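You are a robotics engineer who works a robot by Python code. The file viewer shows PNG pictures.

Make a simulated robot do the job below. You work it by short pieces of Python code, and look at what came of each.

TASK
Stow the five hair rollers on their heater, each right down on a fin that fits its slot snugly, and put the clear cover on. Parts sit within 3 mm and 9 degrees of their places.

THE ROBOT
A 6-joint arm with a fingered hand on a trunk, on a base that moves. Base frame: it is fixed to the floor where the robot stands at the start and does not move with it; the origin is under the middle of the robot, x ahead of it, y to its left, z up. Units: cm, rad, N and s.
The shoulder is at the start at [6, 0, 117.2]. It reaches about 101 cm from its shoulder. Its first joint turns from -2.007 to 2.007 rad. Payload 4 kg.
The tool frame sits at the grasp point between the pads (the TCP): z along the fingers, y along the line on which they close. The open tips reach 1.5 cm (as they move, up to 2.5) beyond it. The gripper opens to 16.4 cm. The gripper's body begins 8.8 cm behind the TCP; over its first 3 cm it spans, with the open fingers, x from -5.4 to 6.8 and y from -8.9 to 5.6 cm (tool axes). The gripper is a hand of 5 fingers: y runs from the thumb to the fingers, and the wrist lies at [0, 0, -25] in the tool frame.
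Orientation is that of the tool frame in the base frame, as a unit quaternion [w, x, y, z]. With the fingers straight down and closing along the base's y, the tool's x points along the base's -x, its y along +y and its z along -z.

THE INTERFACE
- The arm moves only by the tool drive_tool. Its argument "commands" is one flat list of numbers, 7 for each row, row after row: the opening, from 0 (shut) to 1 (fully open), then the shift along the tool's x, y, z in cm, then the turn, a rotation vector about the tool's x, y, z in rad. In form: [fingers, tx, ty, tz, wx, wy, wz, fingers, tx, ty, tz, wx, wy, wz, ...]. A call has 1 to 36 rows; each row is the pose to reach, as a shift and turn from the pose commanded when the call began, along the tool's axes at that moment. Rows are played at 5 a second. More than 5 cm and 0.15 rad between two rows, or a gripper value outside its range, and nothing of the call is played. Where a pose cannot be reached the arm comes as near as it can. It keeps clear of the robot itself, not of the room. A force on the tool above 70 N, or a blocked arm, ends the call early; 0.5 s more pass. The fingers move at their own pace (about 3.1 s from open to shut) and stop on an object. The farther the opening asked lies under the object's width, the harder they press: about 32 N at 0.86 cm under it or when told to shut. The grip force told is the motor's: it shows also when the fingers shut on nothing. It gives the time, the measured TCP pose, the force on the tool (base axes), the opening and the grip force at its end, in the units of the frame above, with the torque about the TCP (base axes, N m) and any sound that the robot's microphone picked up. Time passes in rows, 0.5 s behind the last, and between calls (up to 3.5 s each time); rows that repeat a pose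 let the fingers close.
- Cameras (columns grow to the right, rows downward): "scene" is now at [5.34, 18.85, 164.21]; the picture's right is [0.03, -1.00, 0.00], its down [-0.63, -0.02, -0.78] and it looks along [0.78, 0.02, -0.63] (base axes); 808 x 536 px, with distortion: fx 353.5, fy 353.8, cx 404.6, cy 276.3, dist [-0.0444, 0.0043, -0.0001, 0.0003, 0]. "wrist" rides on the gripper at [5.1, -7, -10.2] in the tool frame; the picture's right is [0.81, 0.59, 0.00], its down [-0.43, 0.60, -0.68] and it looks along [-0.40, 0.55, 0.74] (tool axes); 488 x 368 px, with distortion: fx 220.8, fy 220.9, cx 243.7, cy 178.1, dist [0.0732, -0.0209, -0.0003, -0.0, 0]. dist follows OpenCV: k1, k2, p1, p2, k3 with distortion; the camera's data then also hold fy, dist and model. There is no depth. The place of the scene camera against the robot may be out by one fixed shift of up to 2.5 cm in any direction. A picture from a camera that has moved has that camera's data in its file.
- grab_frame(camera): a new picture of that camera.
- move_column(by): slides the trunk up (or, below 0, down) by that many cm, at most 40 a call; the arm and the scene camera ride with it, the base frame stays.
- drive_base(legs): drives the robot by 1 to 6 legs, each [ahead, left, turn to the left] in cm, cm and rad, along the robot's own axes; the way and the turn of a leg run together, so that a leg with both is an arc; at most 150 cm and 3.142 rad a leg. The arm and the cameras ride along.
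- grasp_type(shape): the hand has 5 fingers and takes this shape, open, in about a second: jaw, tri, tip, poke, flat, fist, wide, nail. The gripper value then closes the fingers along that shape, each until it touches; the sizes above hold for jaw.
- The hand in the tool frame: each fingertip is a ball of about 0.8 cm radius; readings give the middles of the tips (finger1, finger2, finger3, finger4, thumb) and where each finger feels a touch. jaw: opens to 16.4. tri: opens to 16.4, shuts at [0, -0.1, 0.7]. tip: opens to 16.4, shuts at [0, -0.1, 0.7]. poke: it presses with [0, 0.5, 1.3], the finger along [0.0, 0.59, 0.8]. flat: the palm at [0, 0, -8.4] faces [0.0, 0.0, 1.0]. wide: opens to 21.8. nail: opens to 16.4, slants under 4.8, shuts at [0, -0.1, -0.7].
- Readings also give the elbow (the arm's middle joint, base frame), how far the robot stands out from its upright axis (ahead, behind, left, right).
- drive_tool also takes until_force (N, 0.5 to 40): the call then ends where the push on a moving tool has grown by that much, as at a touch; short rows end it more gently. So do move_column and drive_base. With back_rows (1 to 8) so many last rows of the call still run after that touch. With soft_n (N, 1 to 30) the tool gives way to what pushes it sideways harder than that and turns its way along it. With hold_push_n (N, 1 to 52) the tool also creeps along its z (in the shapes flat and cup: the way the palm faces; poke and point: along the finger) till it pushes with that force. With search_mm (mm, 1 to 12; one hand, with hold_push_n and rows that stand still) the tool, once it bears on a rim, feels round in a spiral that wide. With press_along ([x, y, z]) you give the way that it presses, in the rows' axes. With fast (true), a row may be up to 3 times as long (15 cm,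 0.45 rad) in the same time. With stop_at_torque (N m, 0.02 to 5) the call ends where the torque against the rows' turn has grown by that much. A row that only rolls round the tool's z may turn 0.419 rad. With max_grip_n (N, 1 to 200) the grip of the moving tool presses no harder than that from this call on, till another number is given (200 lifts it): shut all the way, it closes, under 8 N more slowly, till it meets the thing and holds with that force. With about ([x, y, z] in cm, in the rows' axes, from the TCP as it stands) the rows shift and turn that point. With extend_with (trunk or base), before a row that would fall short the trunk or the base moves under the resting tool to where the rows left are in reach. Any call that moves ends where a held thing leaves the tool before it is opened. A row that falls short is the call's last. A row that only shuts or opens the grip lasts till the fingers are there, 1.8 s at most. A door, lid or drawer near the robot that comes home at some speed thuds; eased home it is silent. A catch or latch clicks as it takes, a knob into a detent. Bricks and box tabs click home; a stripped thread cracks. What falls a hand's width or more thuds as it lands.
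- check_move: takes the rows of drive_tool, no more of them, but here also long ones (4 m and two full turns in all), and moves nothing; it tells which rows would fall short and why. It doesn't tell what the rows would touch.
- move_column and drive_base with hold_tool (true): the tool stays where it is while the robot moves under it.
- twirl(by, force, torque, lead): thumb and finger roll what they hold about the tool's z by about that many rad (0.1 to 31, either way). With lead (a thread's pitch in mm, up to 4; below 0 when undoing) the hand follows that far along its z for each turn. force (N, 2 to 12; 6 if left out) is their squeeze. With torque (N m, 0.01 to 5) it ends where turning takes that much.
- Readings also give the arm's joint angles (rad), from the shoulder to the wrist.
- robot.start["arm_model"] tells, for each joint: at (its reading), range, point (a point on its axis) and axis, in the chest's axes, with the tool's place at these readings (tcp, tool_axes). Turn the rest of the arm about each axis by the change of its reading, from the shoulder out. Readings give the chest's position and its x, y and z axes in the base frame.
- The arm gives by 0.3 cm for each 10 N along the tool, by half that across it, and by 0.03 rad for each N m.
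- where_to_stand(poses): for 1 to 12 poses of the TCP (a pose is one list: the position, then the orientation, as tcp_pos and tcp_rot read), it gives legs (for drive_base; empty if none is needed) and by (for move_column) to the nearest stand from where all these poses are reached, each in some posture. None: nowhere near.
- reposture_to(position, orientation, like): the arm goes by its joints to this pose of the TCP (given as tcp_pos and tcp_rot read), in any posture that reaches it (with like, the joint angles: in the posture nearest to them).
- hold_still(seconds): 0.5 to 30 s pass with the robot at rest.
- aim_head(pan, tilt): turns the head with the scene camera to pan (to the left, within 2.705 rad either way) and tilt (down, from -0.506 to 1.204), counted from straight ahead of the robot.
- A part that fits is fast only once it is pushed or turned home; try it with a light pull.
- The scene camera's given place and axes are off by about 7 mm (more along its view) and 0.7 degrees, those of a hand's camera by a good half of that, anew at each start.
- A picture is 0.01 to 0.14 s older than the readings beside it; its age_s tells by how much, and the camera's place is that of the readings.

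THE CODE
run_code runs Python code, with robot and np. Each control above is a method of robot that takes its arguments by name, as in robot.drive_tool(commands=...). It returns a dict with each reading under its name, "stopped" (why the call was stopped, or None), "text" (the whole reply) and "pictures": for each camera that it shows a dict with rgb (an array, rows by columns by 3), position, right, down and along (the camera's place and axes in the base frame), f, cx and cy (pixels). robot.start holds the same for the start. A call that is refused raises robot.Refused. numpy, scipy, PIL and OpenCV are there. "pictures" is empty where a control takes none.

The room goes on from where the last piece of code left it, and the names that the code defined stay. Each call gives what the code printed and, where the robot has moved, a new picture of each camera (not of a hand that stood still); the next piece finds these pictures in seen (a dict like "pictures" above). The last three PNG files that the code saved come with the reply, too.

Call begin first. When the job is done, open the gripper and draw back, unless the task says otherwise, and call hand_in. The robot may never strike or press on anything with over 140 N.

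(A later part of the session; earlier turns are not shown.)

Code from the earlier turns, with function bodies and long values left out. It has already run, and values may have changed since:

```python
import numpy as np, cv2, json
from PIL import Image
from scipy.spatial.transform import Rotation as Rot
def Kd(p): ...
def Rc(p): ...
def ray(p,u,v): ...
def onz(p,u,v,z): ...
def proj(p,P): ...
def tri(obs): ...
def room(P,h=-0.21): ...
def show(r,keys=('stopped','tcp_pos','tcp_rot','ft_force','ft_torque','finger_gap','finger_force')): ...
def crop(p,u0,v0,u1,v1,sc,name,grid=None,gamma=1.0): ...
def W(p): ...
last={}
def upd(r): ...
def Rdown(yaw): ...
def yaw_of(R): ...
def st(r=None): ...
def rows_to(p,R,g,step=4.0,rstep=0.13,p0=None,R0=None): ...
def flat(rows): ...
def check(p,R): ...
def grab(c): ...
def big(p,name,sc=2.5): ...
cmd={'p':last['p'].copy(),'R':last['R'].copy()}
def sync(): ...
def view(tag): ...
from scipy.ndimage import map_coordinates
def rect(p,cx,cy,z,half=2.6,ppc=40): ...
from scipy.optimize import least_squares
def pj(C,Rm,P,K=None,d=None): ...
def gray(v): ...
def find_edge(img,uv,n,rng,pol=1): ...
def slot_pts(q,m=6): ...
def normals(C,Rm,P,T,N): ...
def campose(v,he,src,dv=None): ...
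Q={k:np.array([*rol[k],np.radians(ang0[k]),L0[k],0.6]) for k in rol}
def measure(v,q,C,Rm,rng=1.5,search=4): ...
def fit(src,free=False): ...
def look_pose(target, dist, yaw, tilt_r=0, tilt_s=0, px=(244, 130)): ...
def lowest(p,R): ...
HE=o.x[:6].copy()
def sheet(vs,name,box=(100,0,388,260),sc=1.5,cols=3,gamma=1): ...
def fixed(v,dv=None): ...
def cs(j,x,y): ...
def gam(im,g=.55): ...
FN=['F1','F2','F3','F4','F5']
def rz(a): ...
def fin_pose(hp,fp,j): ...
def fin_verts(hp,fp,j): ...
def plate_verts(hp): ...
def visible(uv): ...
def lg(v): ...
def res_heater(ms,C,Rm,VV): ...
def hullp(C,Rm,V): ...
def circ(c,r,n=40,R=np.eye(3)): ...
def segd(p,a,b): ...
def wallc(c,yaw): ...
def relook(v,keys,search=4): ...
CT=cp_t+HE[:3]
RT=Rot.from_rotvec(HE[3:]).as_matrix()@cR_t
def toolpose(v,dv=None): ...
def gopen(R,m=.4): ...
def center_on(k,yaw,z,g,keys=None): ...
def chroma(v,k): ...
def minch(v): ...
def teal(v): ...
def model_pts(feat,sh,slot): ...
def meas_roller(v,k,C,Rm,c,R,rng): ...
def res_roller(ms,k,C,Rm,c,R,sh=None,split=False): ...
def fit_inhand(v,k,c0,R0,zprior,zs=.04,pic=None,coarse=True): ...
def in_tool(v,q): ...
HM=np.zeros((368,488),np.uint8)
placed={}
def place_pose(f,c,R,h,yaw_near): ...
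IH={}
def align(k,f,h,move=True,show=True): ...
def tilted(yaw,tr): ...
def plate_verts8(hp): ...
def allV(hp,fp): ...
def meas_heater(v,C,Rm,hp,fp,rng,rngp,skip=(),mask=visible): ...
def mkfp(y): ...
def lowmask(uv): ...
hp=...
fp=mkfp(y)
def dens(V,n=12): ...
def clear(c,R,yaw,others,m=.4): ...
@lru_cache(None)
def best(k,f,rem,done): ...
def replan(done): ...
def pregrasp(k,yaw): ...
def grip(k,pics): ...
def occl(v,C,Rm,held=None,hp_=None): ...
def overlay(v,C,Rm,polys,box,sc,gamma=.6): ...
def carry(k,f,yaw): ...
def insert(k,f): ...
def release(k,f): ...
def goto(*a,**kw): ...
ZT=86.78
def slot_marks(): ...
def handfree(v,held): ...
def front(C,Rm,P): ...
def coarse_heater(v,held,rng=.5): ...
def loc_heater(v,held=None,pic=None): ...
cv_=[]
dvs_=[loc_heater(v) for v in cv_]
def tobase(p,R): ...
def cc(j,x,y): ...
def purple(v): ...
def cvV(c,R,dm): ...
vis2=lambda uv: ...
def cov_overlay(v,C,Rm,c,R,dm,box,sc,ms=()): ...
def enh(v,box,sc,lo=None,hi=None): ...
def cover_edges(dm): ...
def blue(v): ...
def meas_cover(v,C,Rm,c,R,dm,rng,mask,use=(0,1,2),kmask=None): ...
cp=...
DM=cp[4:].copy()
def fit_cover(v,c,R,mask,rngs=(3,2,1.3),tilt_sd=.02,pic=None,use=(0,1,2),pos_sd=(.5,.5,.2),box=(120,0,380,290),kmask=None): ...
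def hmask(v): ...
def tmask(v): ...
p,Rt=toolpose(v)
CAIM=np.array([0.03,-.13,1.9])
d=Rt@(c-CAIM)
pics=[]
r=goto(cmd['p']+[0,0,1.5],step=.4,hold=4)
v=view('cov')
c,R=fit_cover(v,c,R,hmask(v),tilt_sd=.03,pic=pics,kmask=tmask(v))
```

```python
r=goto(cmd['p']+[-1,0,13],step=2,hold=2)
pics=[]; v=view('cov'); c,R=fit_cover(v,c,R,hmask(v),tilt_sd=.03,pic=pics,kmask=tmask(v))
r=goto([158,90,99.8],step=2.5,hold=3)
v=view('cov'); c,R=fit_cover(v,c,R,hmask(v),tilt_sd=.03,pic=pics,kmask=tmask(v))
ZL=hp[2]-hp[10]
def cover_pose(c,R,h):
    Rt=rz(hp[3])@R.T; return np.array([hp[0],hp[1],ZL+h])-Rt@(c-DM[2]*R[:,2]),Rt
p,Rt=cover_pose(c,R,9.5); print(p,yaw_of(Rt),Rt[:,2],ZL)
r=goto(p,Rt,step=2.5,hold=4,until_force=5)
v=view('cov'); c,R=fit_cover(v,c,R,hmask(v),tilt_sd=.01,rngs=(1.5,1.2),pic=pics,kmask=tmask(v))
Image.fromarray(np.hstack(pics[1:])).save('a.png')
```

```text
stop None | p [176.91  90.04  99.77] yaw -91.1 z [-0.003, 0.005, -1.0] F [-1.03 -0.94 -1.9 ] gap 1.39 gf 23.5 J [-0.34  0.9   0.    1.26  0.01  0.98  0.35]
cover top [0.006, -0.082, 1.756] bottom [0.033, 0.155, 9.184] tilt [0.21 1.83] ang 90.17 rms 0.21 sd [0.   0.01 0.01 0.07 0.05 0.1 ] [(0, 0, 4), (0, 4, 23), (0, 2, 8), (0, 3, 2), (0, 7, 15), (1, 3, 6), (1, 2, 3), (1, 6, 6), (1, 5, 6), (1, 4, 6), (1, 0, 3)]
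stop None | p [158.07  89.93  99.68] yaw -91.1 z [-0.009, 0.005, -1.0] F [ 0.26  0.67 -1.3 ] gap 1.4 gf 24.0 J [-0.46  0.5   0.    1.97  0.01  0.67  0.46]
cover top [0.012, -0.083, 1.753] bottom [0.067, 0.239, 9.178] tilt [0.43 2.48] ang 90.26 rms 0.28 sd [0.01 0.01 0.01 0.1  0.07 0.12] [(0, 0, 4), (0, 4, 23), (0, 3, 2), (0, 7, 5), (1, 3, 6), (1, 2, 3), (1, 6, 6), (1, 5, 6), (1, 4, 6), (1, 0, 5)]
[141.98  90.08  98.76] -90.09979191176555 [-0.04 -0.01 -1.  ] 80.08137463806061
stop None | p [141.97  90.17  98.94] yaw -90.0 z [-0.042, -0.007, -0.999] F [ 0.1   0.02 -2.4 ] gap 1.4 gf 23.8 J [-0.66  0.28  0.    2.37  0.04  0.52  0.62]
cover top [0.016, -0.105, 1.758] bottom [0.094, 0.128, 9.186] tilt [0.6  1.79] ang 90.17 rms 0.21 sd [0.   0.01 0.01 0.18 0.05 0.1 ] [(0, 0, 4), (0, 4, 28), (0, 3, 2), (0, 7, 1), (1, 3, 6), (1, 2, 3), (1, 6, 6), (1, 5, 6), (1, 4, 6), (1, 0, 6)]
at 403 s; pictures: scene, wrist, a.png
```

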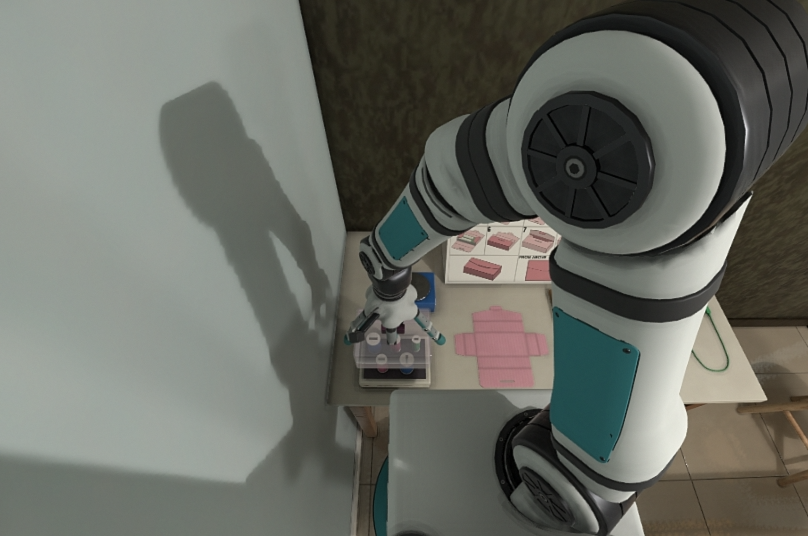

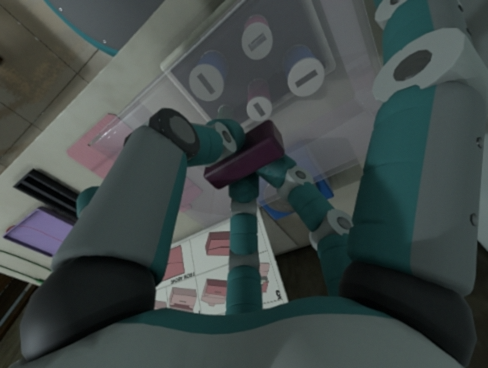

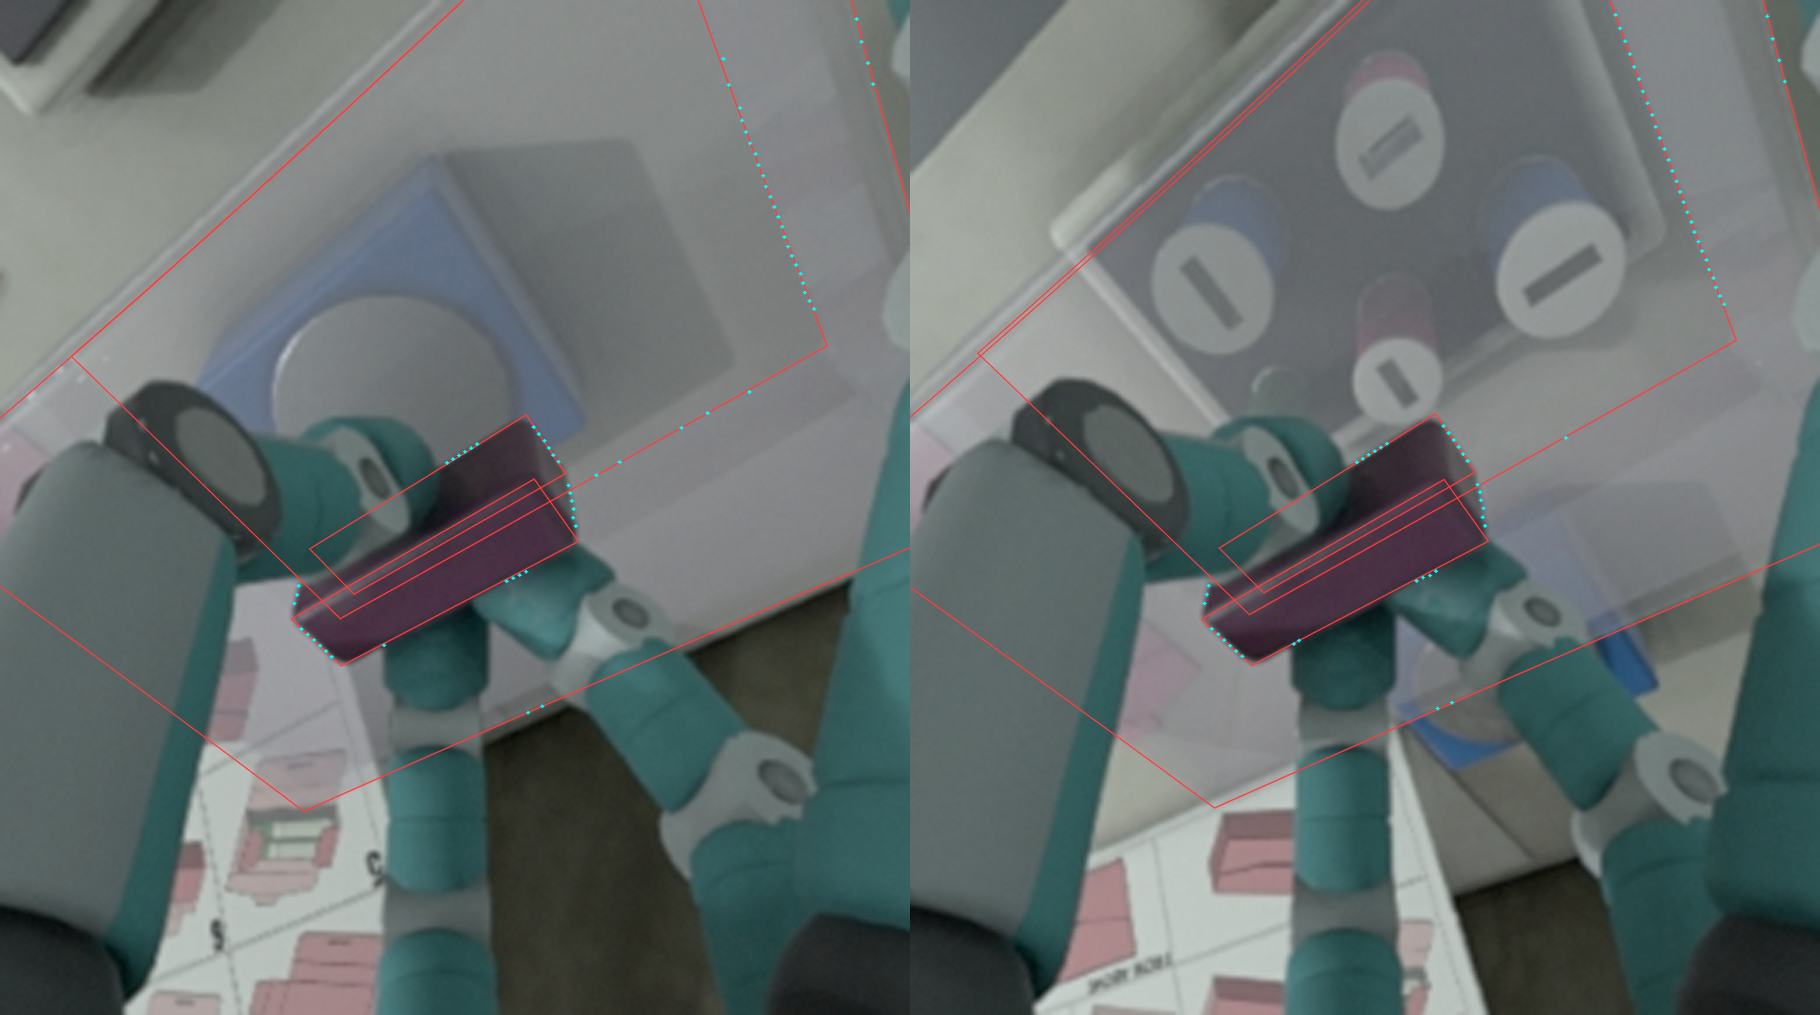

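```python
r=upd(robot.move_column(by=-10,hold_tool=True)); st(); sync()
def handfree(v,held):
    m=HM|teal(v); m=m.copy()
    if 'cov' in IH:
        U=pj(CT,RT,cvV(*IH['cov'],DM)[1]); m2=np.zeros_like(m); cv2.fillConvexPoly(m2,cv2.convexHull(np.round(U).astype(np.int32)),1); m|=cv2.dilate(m2,np.ones((7,7),np.uint8))
    def f(uv):
        ij=np.round(np.clip(uv,-1e4,1e4)).astype(int); ins=(ij[:,0]>3)&(ij[:,0]<484)&(ij[:,1]>3)&(ij[:,1]<364); ij=np.clip(ij,0,[487,367])
        return ins&(m[ij[:,1],ij[:,0]]==0)
    return f
# measured slot places of the seated rollers
SLOT={}
for f,k in placed.items():
    fc,fa=fin_pose(hp,fp,FN.index(f)); q=np.array([fc[0],fc[1],ZT,fa,*Q[k][4:6]]); ob=[]
    for v_,d in zip(cv_,dvs_):
        cam=campose(v_,HE,'cam',d); m=measure(v_,q,*cam,search=2)
        if m is not None and visible(pj(*cam,q[:3]))[0]: ob.append((cam,*m))
    o=least_squares(lambda x:np.concatenate([((pj(*cam,slot_pts([*x,*q[4:]])[0])-e)*n).sum(1)[ok] for cam,e,n,ok in ob]),q[:4],loss='soft_l1',f_scale=.3); SLOT[f]=np.r_[o.x,q[4:]]
def slot_marks():
    L=[slot_pts(q) for q in SLOT.values()]; return tuple(np.vstack([l[i] for l in L]) for i in range(3))
def loc_slots(v):
    Ps,Ts,Ns=slot_marks(); hf=handfree(v,None); C,Rm=campose(v,HE,'cam'); ok=hf(pj(C,Rm,Ps))&front(C,Rm,Ps); b_=(-1e9,); L=gray(v)
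    for dx in np.arange(-.5,.51,.04):
        for dy in np.arange(-.5,.51,.04):
            A=pj(C+[dx,dy,0],Rm,(Ps+Ns*.08)[ok]);B=pj(C+[dx,dy,0],Rm,(Ps-Ns*.08)[ok])
            sc=(map_coordinates(L,[A[:,1],A[:,0]],order=1)-map_coordinates(L,[B[:,1],B[:,0]],order=1)).sum()
            if sc>b_[0]: b_=(sc,dx,dy)
    dv=np.array([b_[1],b_[2],0,0,0,0.])
    for rng in (2.5,1.5,1.2):
        C,Rm=campose(v,HE,'cam',dv); uv,n=normals(C,Rm,Ps,Ts,Ns); e,g,ok=find_edge(L,uv,n,rng); ok&=hf(uv)&(g>3)&front(C,Rm,Ps)
        o=least_squares(lambda d:np.r_[((pj(*campose(v,HE,'cam',d),Ps[ok])-e[ok])*n[ok]).sum(1),d/[.3,.3,.08,.001,.001,.004]*.4],dv,loss='soft_l1',f_scale=.3,x_scale=[.1,.1,.1,.002,.002,.002]); dv=o.x
    print('dv',np.round(dv*[1,1,1,57.3,57.3,57.3],3).tolist(),'rms %.2f'%np.std(o.fun),ok.sum()); return dv,Ps[ok]
IH['cov']=(c,R)
def calign(h=None,refit=True):
    v=view('cov'); c,R=IH['cov']
    if refit: c,R=fit_cover(v,c,R,hmask(v),tilt_sd=.004,rngs=(1.5,1.2),pos_sd=(.1,.1,.05),kmask=tmask(v)); IH['cov']=(c,R)
    dv,Ps=loc_slots(v); p,Rt=toolpose(v,dv); b=p+Rt@(c-DM[2]*R[:,2]); Rw=Rt@R; e=b-[hp[0],hp[1],ZL]
    print('cover bottom - ledge centre',np.round(e,3).tolist(),'tilt',np.degrees(Rw[:2,2]),'twist %.2f'%np.degrees(np.arctan2(Rw[1,0],Rw[0,0])-hp[3]))
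    C,Rm=campose(v,HE,'cam',dv); box=(100,0,400,280); sc=4
    im=cov_overlay(v,CT,RT,c,R,DM,box,sc); U=(np.clip(pj(C,Rm,dens(plate_verts(hp))),-3000,3000)-box[:2]+.5)*sc-.5
    cv2.polylines(im,[np.round(U*16).astype(np.int32)],True,(255,255,0),1,cv2.LINE_AA,4)
    for u in pj(C,Rm,Ps): cv2.circle(im,tuple(np.round(((u-box[:2]+.5)*sc-.5)*16).astype(int).tolist()),20,(0,255,255),-1,cv2.LINE_AA,4)
    Image.fromarray(im).save('a.png')
    if h is not None:
        pd,Rd=cover_pose(c,R,h); d=pd-p
        goto(cmd['p']+d*[1,1,0],Rd@Rt.T@cmd['R'],hold=1,quiet=True)
        r=goto(cmd['p']+d*[0,0,1],step=.8,hold=4,until_force=3); print(r.get('mean force'))
    return e
e=calign()
```

```text
stop None | p [141.96  90.15  98.96] yaw -90.0 z [-0.042, -0.007, -0.999] F [-0.89  0.32 -1.2 ] gap 1.4 gf 23.5 J [-0.66  0.04  0.    2.34  0.03  0.8   0.64]
cover top [0.022, -0.111, 1.749] bottom [0.099, 0.106, 9.178] tilt [0.59 1.68] ang 89.98 rms 0.24 sd [0.01 0.01 0.01 0.15 0.05 0.12] [(0, 0, 4), (0, 4, 26), (0, 2, 1), (0, 3, 1), (0, 7, 1), (1, 3, 6), (1, 2, 3), (1, 6, 6), (1, 5, 6), (1, 4, 6), (1, 0, 5)]
dv [0.062, 0.075, 0.043, 0.001, -0.0, 0.059] rms 0.14 72
cover bottom - ledge centre [0.011, 0.101, 9.844] tilt [ 0.67 -0.16] twist 0.27
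at 405 s; pictures: scene, wrist, a.png
```

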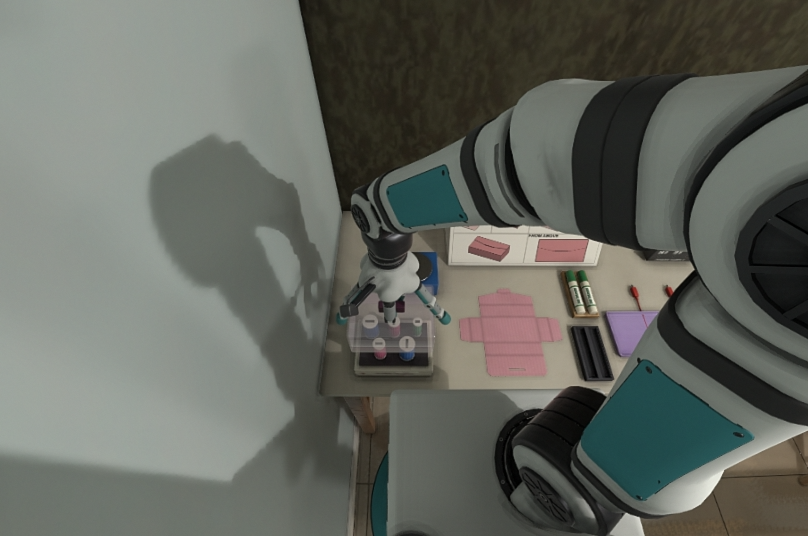

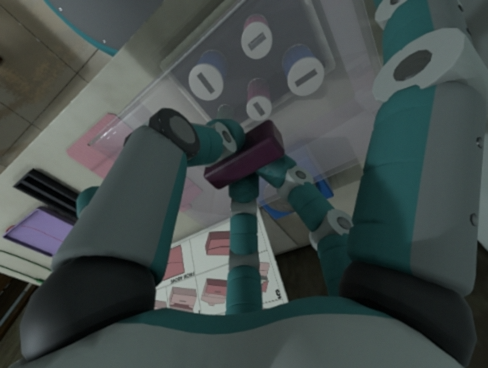

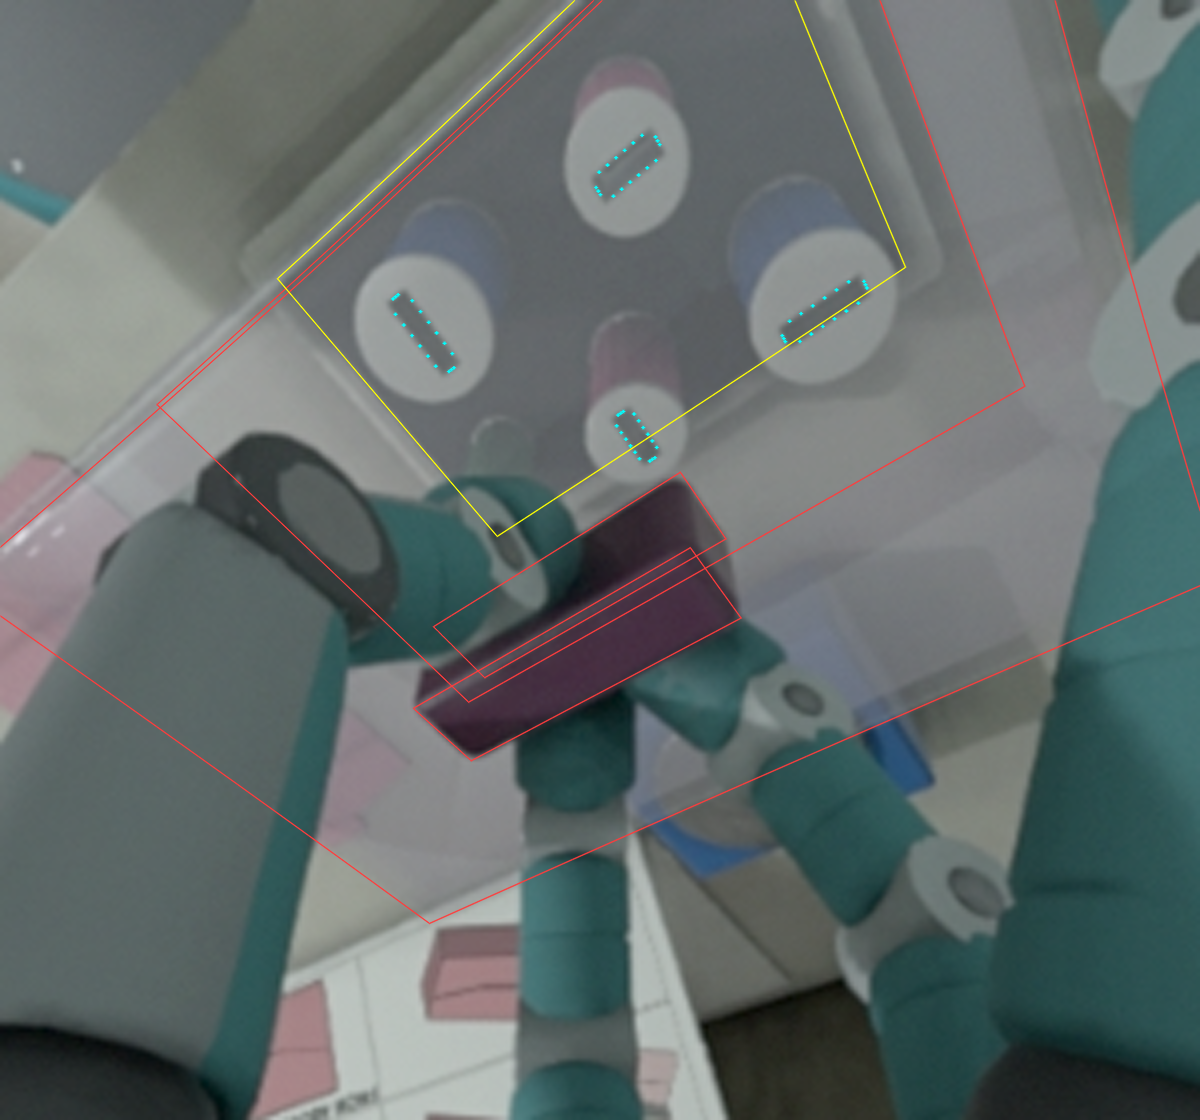

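```python
e=calign(4.5,refit=False); e=calign(1.3); e=calign()
ps=grab('scene'); crop(ps,320,280,470,400,7,'b.png')
```

```text
dv [0.063, 0.079, 0.05, 0.001, 0.001, 0.075] rms 0.14 72
cover bottom - ledge centre [0.011, 0.104, 9.85] tilt [ 0.67 -0.16] twist 0.29
stop None | p [142.11  89.99  93.5 ] yaw -90.5 z [-0.029, -0.01, -1.0] F [ 0.8   0.07 -1.5 ] gap 1.4 gf 24.3 J [-0.66  0.16  0.    2.37  0.02  0.63  0.65]
[0.02, -0.53, -1.69]
cover top [0.027, -0.101, 1.756] bottom [0.073, 0.141, 9.184] tilt [0.35 1.86] ang 89.78 rms 0.29 sd [0.01 0.01 0.01 0.12 0.06 0.1 ] [(0, 0, 3), (0, 4, 26), (0, 3, 1), (0, 7, 8), (1, 3, 6), (1, 2, 2), (1, 6, 6), (1, 5, 6), (1, 4, 6), (1, 0, 4)]
dv [0.069, 0.036, -0.158, -0.0, 0.0, 0.095] rms 0.22 37
cover bottom - ledge centre [0.224, -0.041, 4.261] tilt [-0.2   0.19] twist 0.00
stop None | p [141.7   90.    90.51] yaw -90.5 z [-0.029, -0.01, -1.0] F [-0.38 -0.59 -1.5 ] gap 1.4 gf 23.9 J [-0.67  0.23  0.    2.39  0.02  0.55  0.65]
[0.29, 0.43, -1.75]
cover top [0.028, -0.109, 1.756] bottom [0.079, 0.092, 9.185] tilt [0.39 1.55] ang 89.73 rms 0.18 sd [0.   0.01 0.01 0.08 0.05 0.09] [(0, 0, 3), (0, 4, 27), (0, 3, 1), (0, 7, 6), (1, 3, 6), (1, 2, 2), (1, 6, 5), (1, 5, 6), (1, 4, 6), (1, 0, 5)]
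dv [0.087, 0.044, -0.101, -0.001, -0.0, 0.062] rms 0.20 36
cover bottom - ledge centre [-0.146, -0.088, 1.312] tilt [0.03 0.18] twist 0.03
at 412 s; pictures: scene, wrist, a.png, b.png
```

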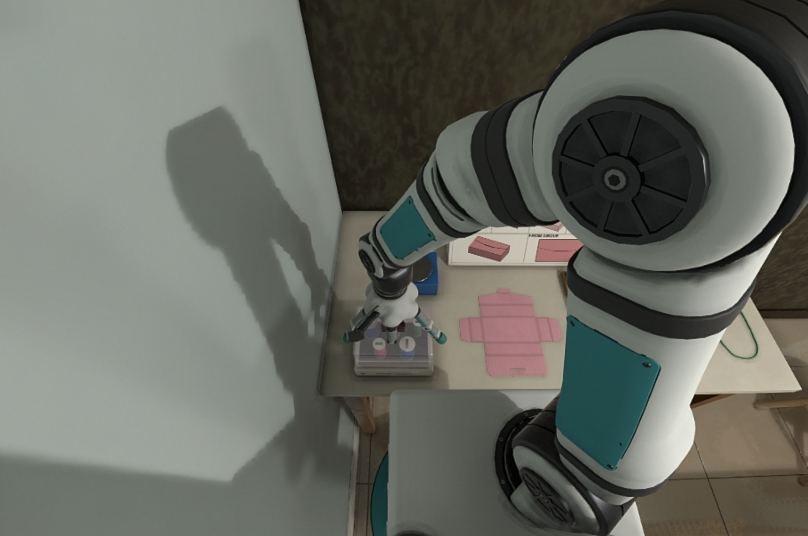

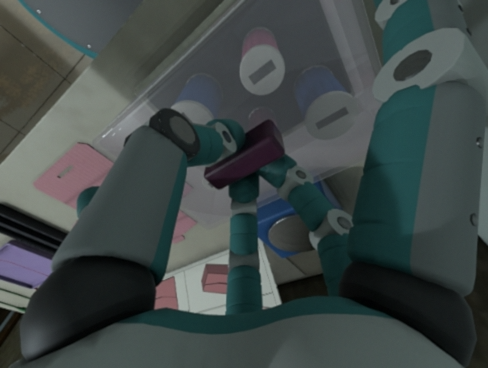

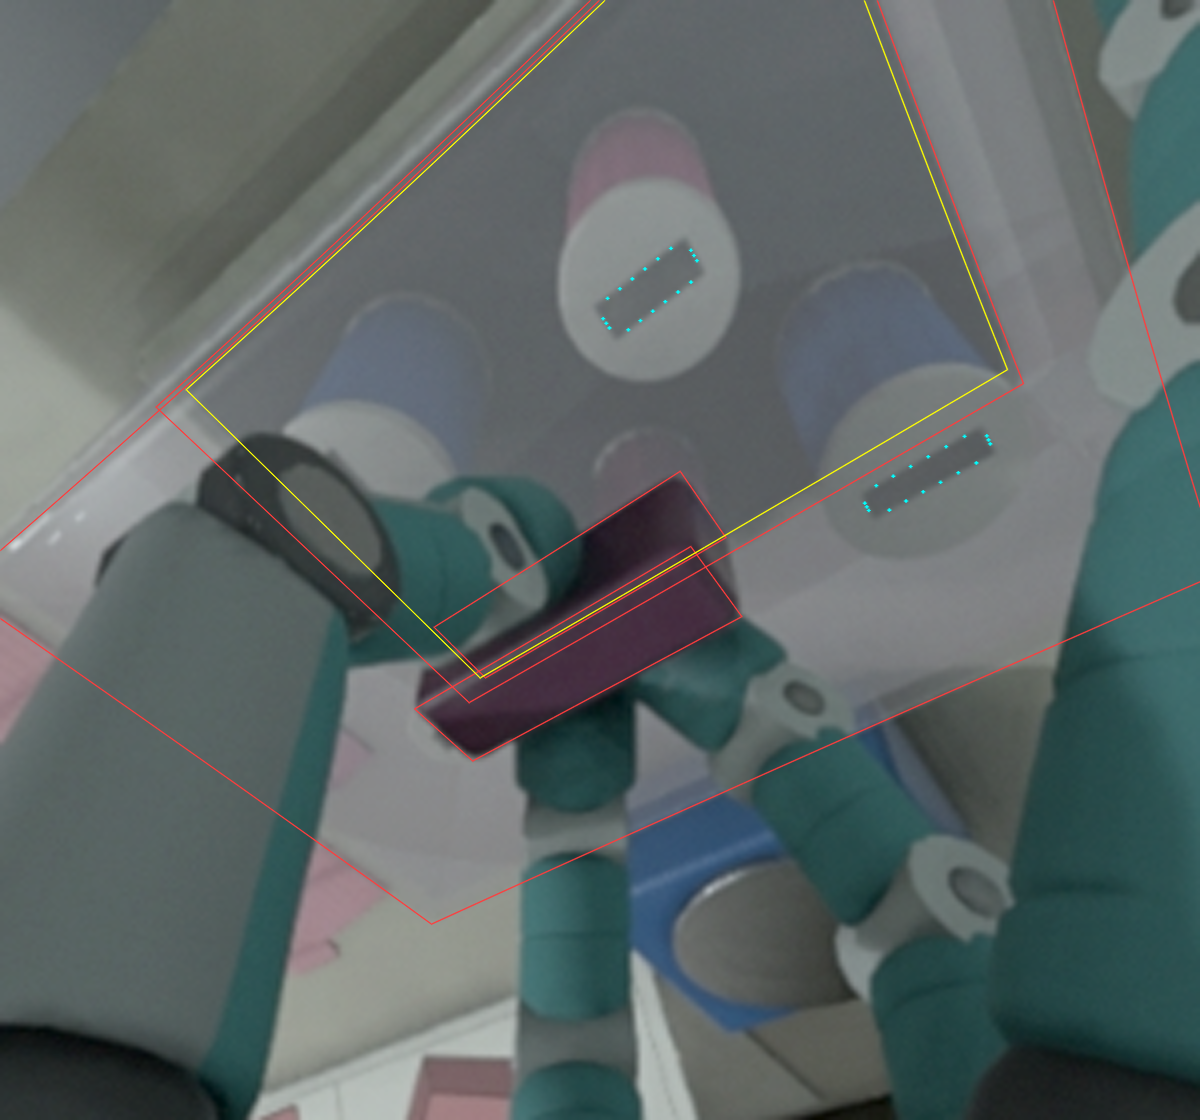

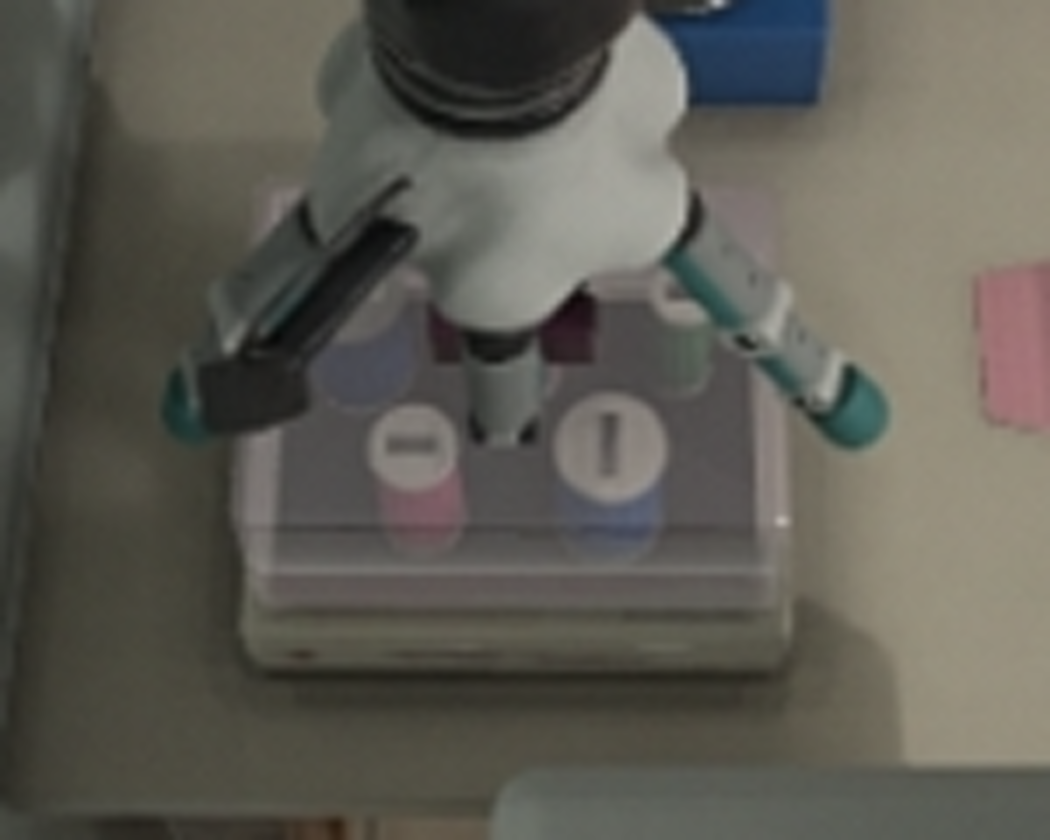

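```python
goto(cmd['p']-[e[0]*.85,e[1]*.85,0.3],hold=3); e=calign()
if np.hypot(*e[:2])>.06: goto(cmd['p']-[e[0]*.7,e[1]*.7,0],hold=3); e=calign()
r=goto(cmd['p']+[0,0,-e[2]-.5],step=.1,hold=2,until_force=5); print(r['text'][:100], r['ft_torque'], r.get('sound'))
e=calign()
ps=grab('scene'); crop(ps,320,280,470,400,7,'b.png')
```

```text
stop None | p [141.96  90.02  90.35] yaw -90.5 z [-0.029, -0.01, -1.0] F [-0.27 -0.16 -1.7 ] gap 1.4 gf 23.9 J [-0.66  0.25  0.    2.38  0.02  0.54  0.65]
cover top [0.026, -0.107, 1.765] bottom [0.077, 0.075, 9.195] tilt [0.39 1.4 ] ang 89.72 rms 0.22 sd [0.   0.01 0.01 0.09 0.05 0.1 ] [(0, 0, 3), (0, 4, 27), (0, 2, 8), (0, 3, 1), (0, 7, 6), (1, 3, 6), (1, 2, 2), (1, 6, 6), (1, 5, 6), (1, 4, 6), (1, 0, 3)]
dv [0.182, -0.027, 0.035, 0.004, -0.005, 0.007] rms 0.19 39
cover bottom - ledge centre [0.068, -0.017, 1.001] tilt [0.28 0.12] twist 0.02
stop None | p [141.96  90.09  90.26] yaw -90.5 z [-0.029, -0.013, -1.0] F [-0.57 -0.22 -1.7 ] gap 1.4 gf 24.7 J [-0.67  0.25  0.    2.38  0.02  0.54  0.66]
cover top [0.031, -0.119, 1.743] bottom [0.083, 0.079, 9.172] tilt [0.4  1.53] ang 89.73 rms 0.23 sd [0.01 0.01 0.01 0.1  0.05 0.1 ] [(0, 0, 3), (0, 4, 27), (0, 2, 8), (0, 3, 1), (0, 7, 5), (1, 3, 6), (1, 2, 2), (1, 6, 6), (1, 5, 6), (1, 4, 6), (1, 0, 3)]
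dv [0.034, 0.031, -0.11, 0.005, -0.002, -0.012] rms 0.17 41
cover bottom - ledge centre [0.011, 0.093, 1.006] tilt [0.1  0.13] twist 0.05
stop stopped in row 13: the force on the tool changed by as much as was asked; the commanded pose now lies on the row's line, as far along as the tool got | p [141.77  90.11  89.17] yaw -90.5 z [-0.029, -0.01, -1.0] F [ 1.16 -0.16  0.9 ] gap 1.39 gf 24.1 J [-0.67  0.27  0.    2.38  0.02  0.51  0.65]
clock: 416.9
tcp_pos: [157.56, 58.26, 89.17]
tcp_rot: [-0.008, 0.781, 0.625, -0.013]
ft_force: [1.1, [0.03, -0.01, -0.01] None
cover top [0.027, -0.096, 1.753] bottom [0.108, 0.109, 9.182] tilt [0.62 1.58] ang 89.73 rms 0.19 sd [0.01 0.01 0.01 0.17 0.06 0.1 ] [(0, 0, 3), (0, 4, 27), (0, 3, 1), (0, 7, 1), (1, 3, 6), (1, 2, 2), (1, 6, 6), (1, 5, 6), (1, 4, 6), (1, 0, 5)]
dv [0.044, 0.106, -0.06, -0.008, 0.0, 0.1] rms 0.18 50
cover bottom - ledge centre [-0.078, 0.05, -0.041] tilt [-0.03 -0.15] twist 0.10
at 417 s; pictures: scene, wrist, a.png, b.png
```

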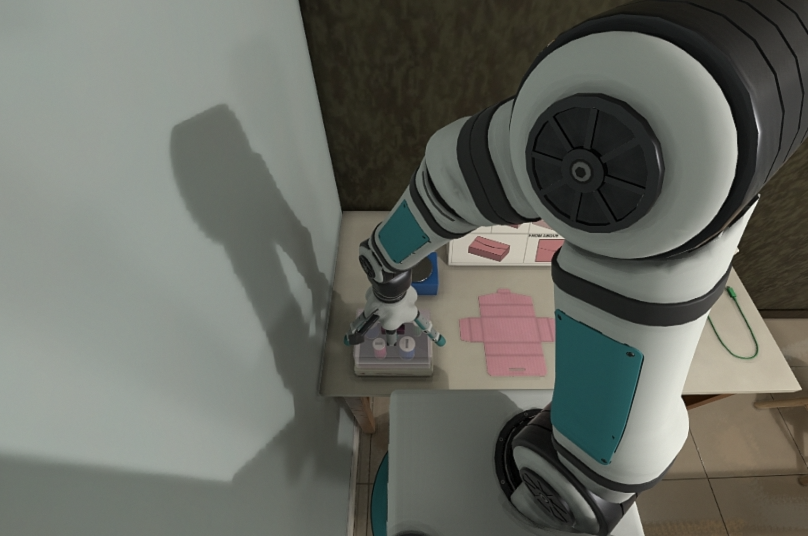

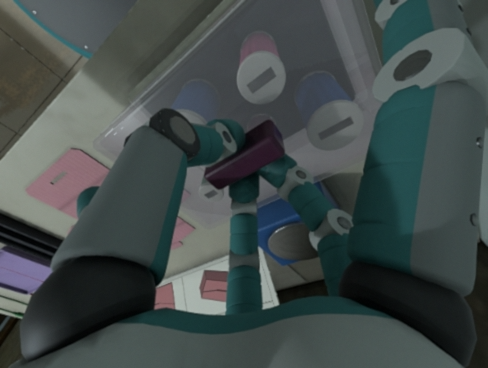

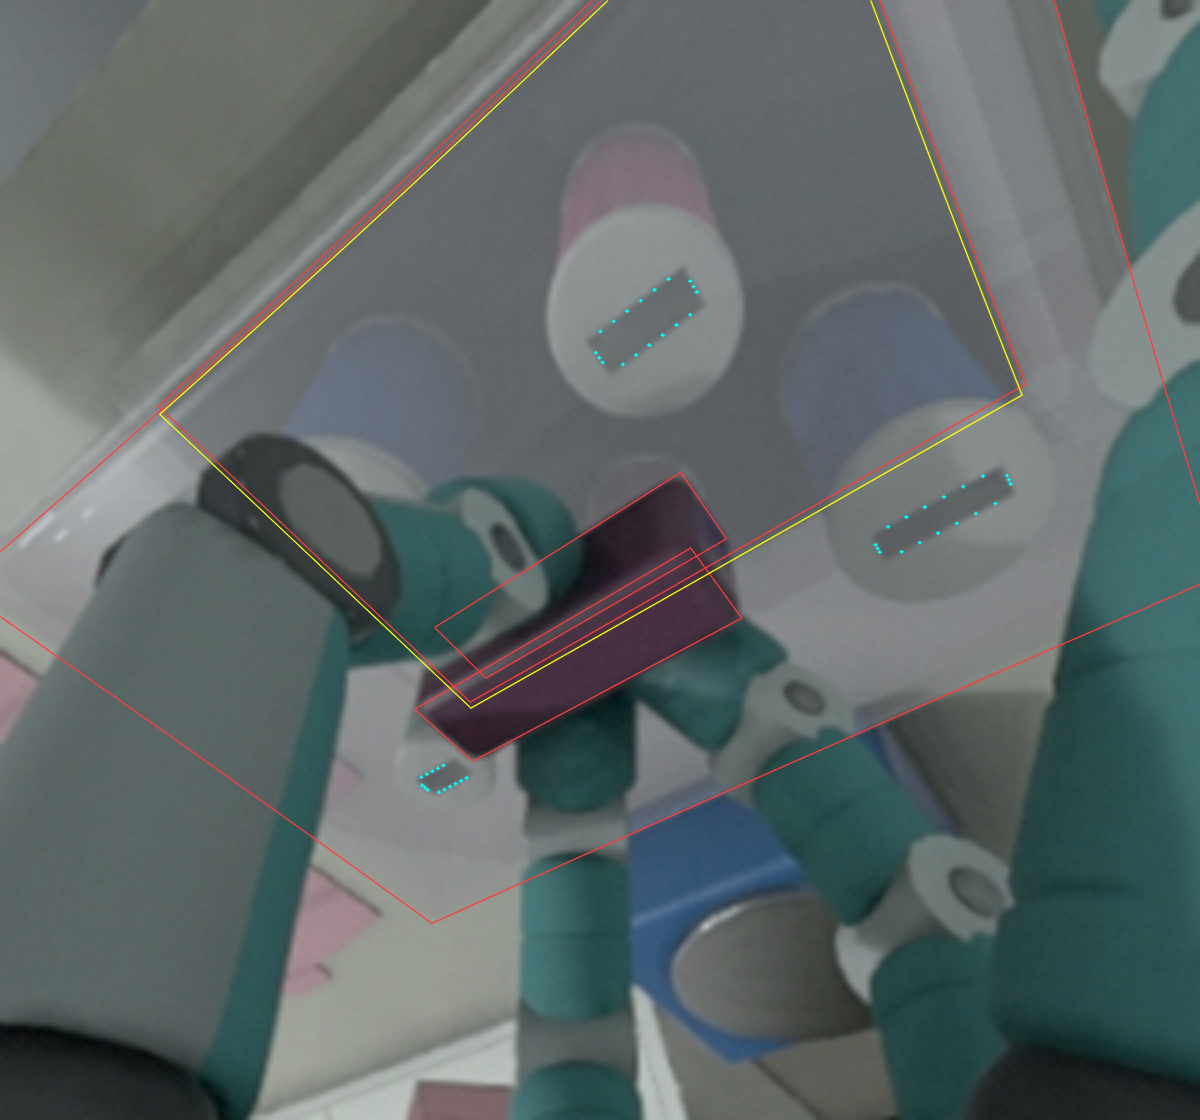

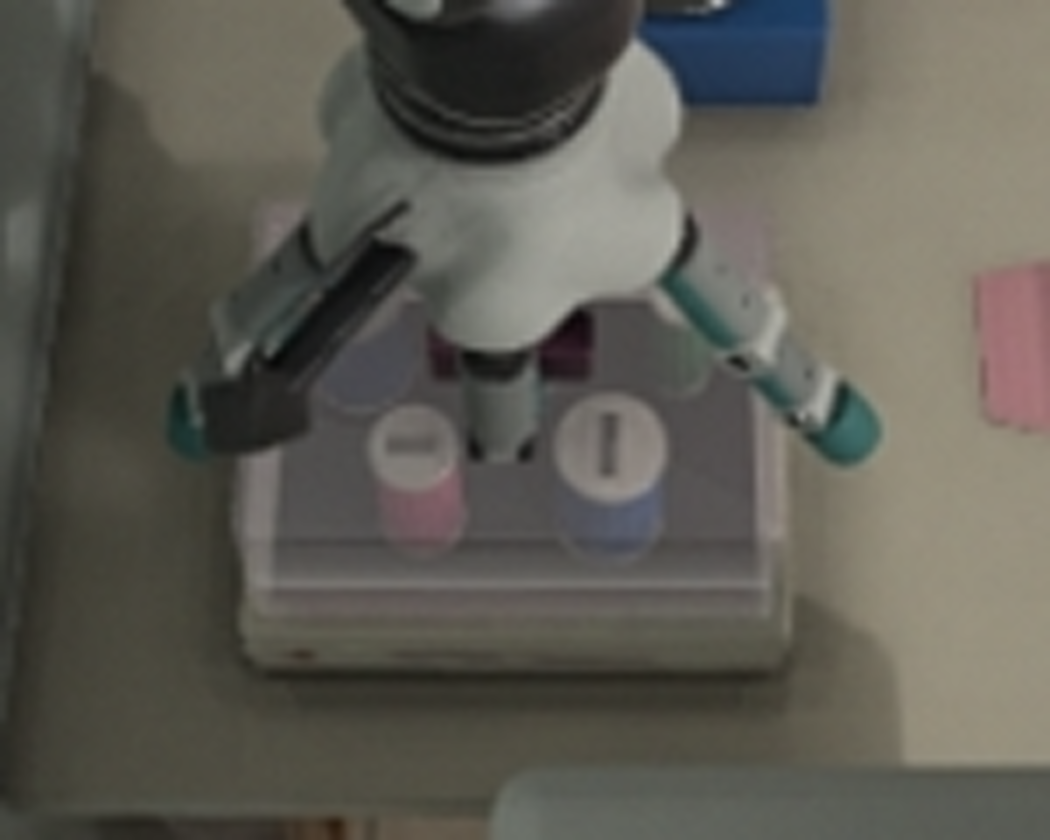

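```python
for i in range(4):
    r=goto(cmd['p']+[0,0,-.2],hold=4,quiet=True); print(last['p'],r.get('mean force'),r['ft_torque'],[l for l in r['text'].split('\n') if 'sound' in l or 'click' in l])
    if r['mean force'][2]>13: break
e=calign()
goto(cmd['p']+[0,0,.2*(i+1)+.03],hold=3)
r=goto(g=.22,hold=6); print(r.get('touch'))
r=goto(cmd['p']+[0,0,3],step=.8,hold=1,until_force=4); assert not r['stopped']
r=goto(cmd['p']+[0,-1,5],g=1.0,hold=10)
```

```text
[141.77  90.11  89.16] [1.33, -0.33, 2.21] [0.02, 0.0, 0.0] []
[141.77  90.11  89.12] [1.47, -0.86, 8.43] [0.04, 0.01, 0.02] []
[141.73  90.16  89.23] [0.75, -1.28, 13.97] [-0.01, 0.0, 0.03] []
cover top [0.017, -0.093, 1.678] bottom [0.096, 0.132, 9.106] tilt [0.61 1.74] ang 89.82 rms 0.21 sd [0.01 0.01 0.01 0.13 0.06 0.09] [(0, 0, 4), (0, 4, 27), (0, 3, 2), (0, 7, 2), (1, 3, 6), (1, 2, 3), (1, 6, 5), (1, 5, 6), (1, 4, 6), (1, 0, 5)]
dv [0.08, 0.035, -0.052, -0.007, 0.0, 0.17] rms 0.20 50
cover bottom - ledge centre [-0.065, 0.053, -0.037] tilt [-0.13 -0.16] twist -0.02
stop None | p [141.74  90.15  89.35] yaw -90.5 z [-0.027, -0.011, -1.0] F [ 0.22 -0.57 -1.  ] gap 1.48 gf 23.9 J [-0.67  0.27  0.    2.39  0.02  0.52  0.66]
stop None | p [141.75  90.17  89.4 ] yaw -90.5 z [-0.027, -0.011, -1.0] F [-0.19 -0.55  0.7 ] gap 3.77 gf 0.1 J [-0.67  0.27  0.    2.39  0.02  0.52  0.66]
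None
stop None | p [141.65  90.05  92.24] yaw -90.5 z [-0.027, -0.011, -1.0] F [-0.07  0.8   0.1 ] gap 3.77 gf 0.0 J [-0.67  0.19  0.    2.39  0.02  0.59  0.66]
stop None | p [141.79  89.    97.23] yaw -90.5 z [-0.027, -0.011, -1.0] F [ 0.36 -0.23 -1.  ] gap 16.4 gf 0.1 J [-0.64  0.05  0.    2.38  0.02  0.74  0.64]
at 428 s; pictures: scene, wrist, a.png
```

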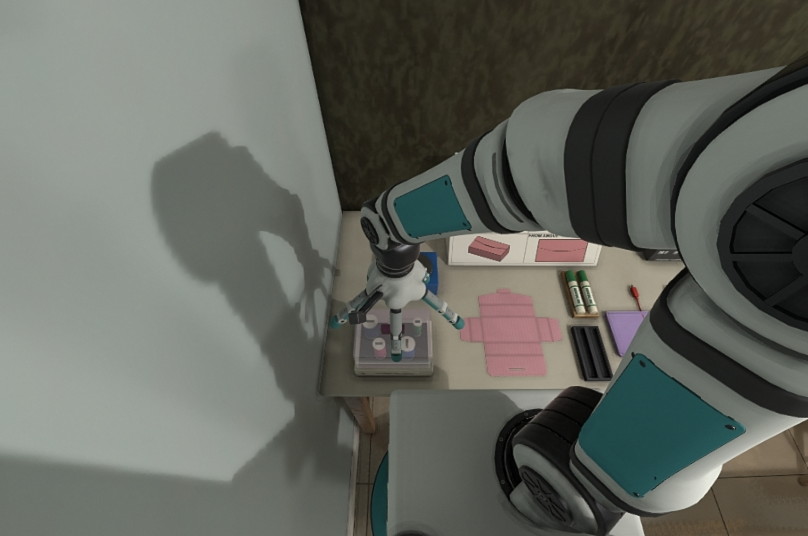

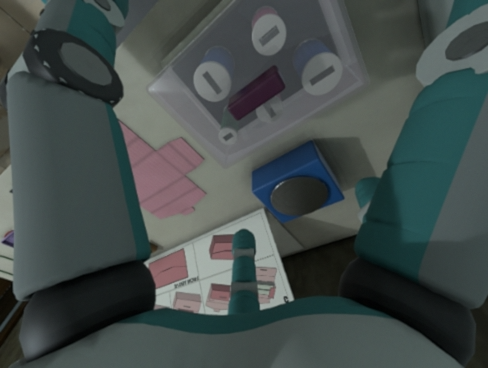

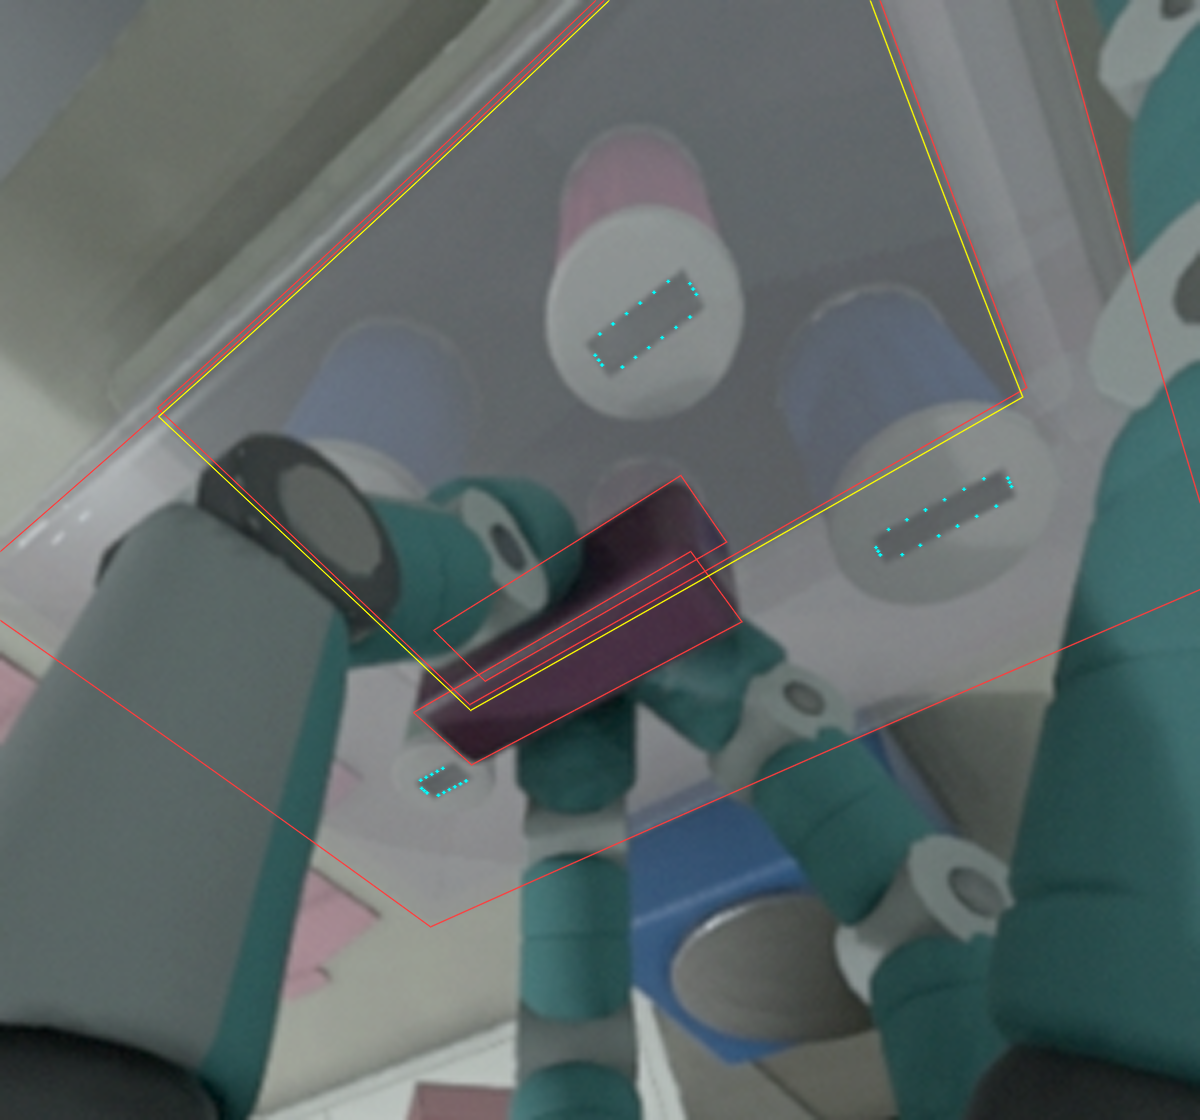

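```python
IH.pop('cov'); HM_keep=HM.copy()
HM=np.zeros_like(HM); HM[:, :150]=1; HM[:,352:]=1; HM[226:]=1
fv=[]
for p,yaw in [([141,89.5,96],-54),([142,87,96],0),([141.5,91,96],-110)]:
    if yaw==-110: goto(p,Rdown(-54),quiet=True)
    goto(p,Rdown(yaw),hold=3,quiet=True); fv.append(view('fin'))
pics=[]
for v in fv:
    c0_=np.array([hp[0],hp[1],ZL+DM[2]]); p,Rt=toolpose(v); IH['cov']=(Rt.T@(c0_-p),Rt.T@rz(hp[3]))
    dv,_=loc_slots(v); p,Rt=toolpose(v,dv)
    c,R=fit_cover(v,Rt.T@(c0_-p),Rt.T@rz(hp[3]),vis2,tilt_sd=.03,rngs=(2,1.3),pic=pics,use=(0,1),box=(120,0,370,240))
    Rw=Rt@R; print('   => top offset',p+Rt@c-c0_,'tilt',np.degrees(Rw[:2,2]),'twist %.2f'%np.degrees(np.arctan2(Rw[1,0],Rw[0,0])-hp[3]))
Image.fromarray(np.hstack(pics[:2])).save('a.png')
goto([143,80,98],Rdown(-40),quiet=True); goto([145,66,98],Rdown(20),quiet=True)
R=tilted(28,-10); p=np.array([144.5,67,86]); t=check(p,R); print(lowest(p,R),t[:80])
if t.startswith('every'):
    goto(p,R,hold=3,until_force=5); vl2=view('low'); Image.fromarray(crop(vl2,170,160,340,300,7,None,gamma=.7)[::-1,::-1]).save('b.png')
```

```text
dv [0.023, -0.017, 0.04, 0.014, -0.006, 0.012] rms 0.16 80
cover top [0.136, 0.731, 8.48] bottom [0.028, 0.594, 15.91] tilt [-0.83 -1.06] ang 126.52 rms 0.23 sd [0.01 0.02 0.03 0.18 0.12 0.16] [(0, 0, 27), (0, 3, 21), (1, 3, 4), (1, 2, 3), (1, 6, 18), (1, 5, 3), (1, 1, 4), (1, 0, 19)]
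   => top offset [-0.14  0.01  0.07] tilt [0.52 0.93] twist 0.15
dv [-0.016, -0.001, 0.021, 0.012, 0.001, 0.025] rms 0.14 87
cover top [0.217, 3.372, 8.975] bottom [0.108, 3.43, 16.406] tilt [-0.84  0.45] ang -179.02 rms 0.32 sd [0.01 0.02 0.03 0.15 0.13 0.11] [(0, 0, 36), (0, 1, 13), (0, 3, 22), (1, 7, 4), (1, 5, 2), (1, 1, 4), (1, 0, 15), (1, 3, 3)]
   => top offset [ 0.07  0.31 -0.46] tilt [-0.48 -0.52] twist -0.46
dv [-0.05, 0.068, 0.01, -0.009, -0.006, -0.061] rms 0.12 87
cover top [-0.764, 0.363, 8.386] bottom [-0.435, -0.04, 15.8] tilt [ 2.54 -3.11] ang 69.67 rms 0.39 sd [0.02 0.02 0.05 0.25 0.32 0.26] [(0, 2, 1), (0, 3, 5), (1, 3, 4), (1, 2, 3), (1, 6, 17), (1, 5, 5), (1, 4, 4), (1, 0, 17)]
   => top offset [-0.19  0.11  0.13] tilt [ 2.26 -3.58] twist 0.80
83.14604075493709 every row is in reach
fingertips at the last pose, as now bent (base frame): [[1
stop None | p [144.58  67.24  86.06] yaw 28.1 z [0.023, 0.171, -0.985] F [-0.68 -0.66  0.  ] gap 16.36 gf 0.1 J [ 0.18  0.29  0.    2.54  0.52  0.36 -2.72]
at 447 s; pictures: scene, wrist, a.png, b.png
```

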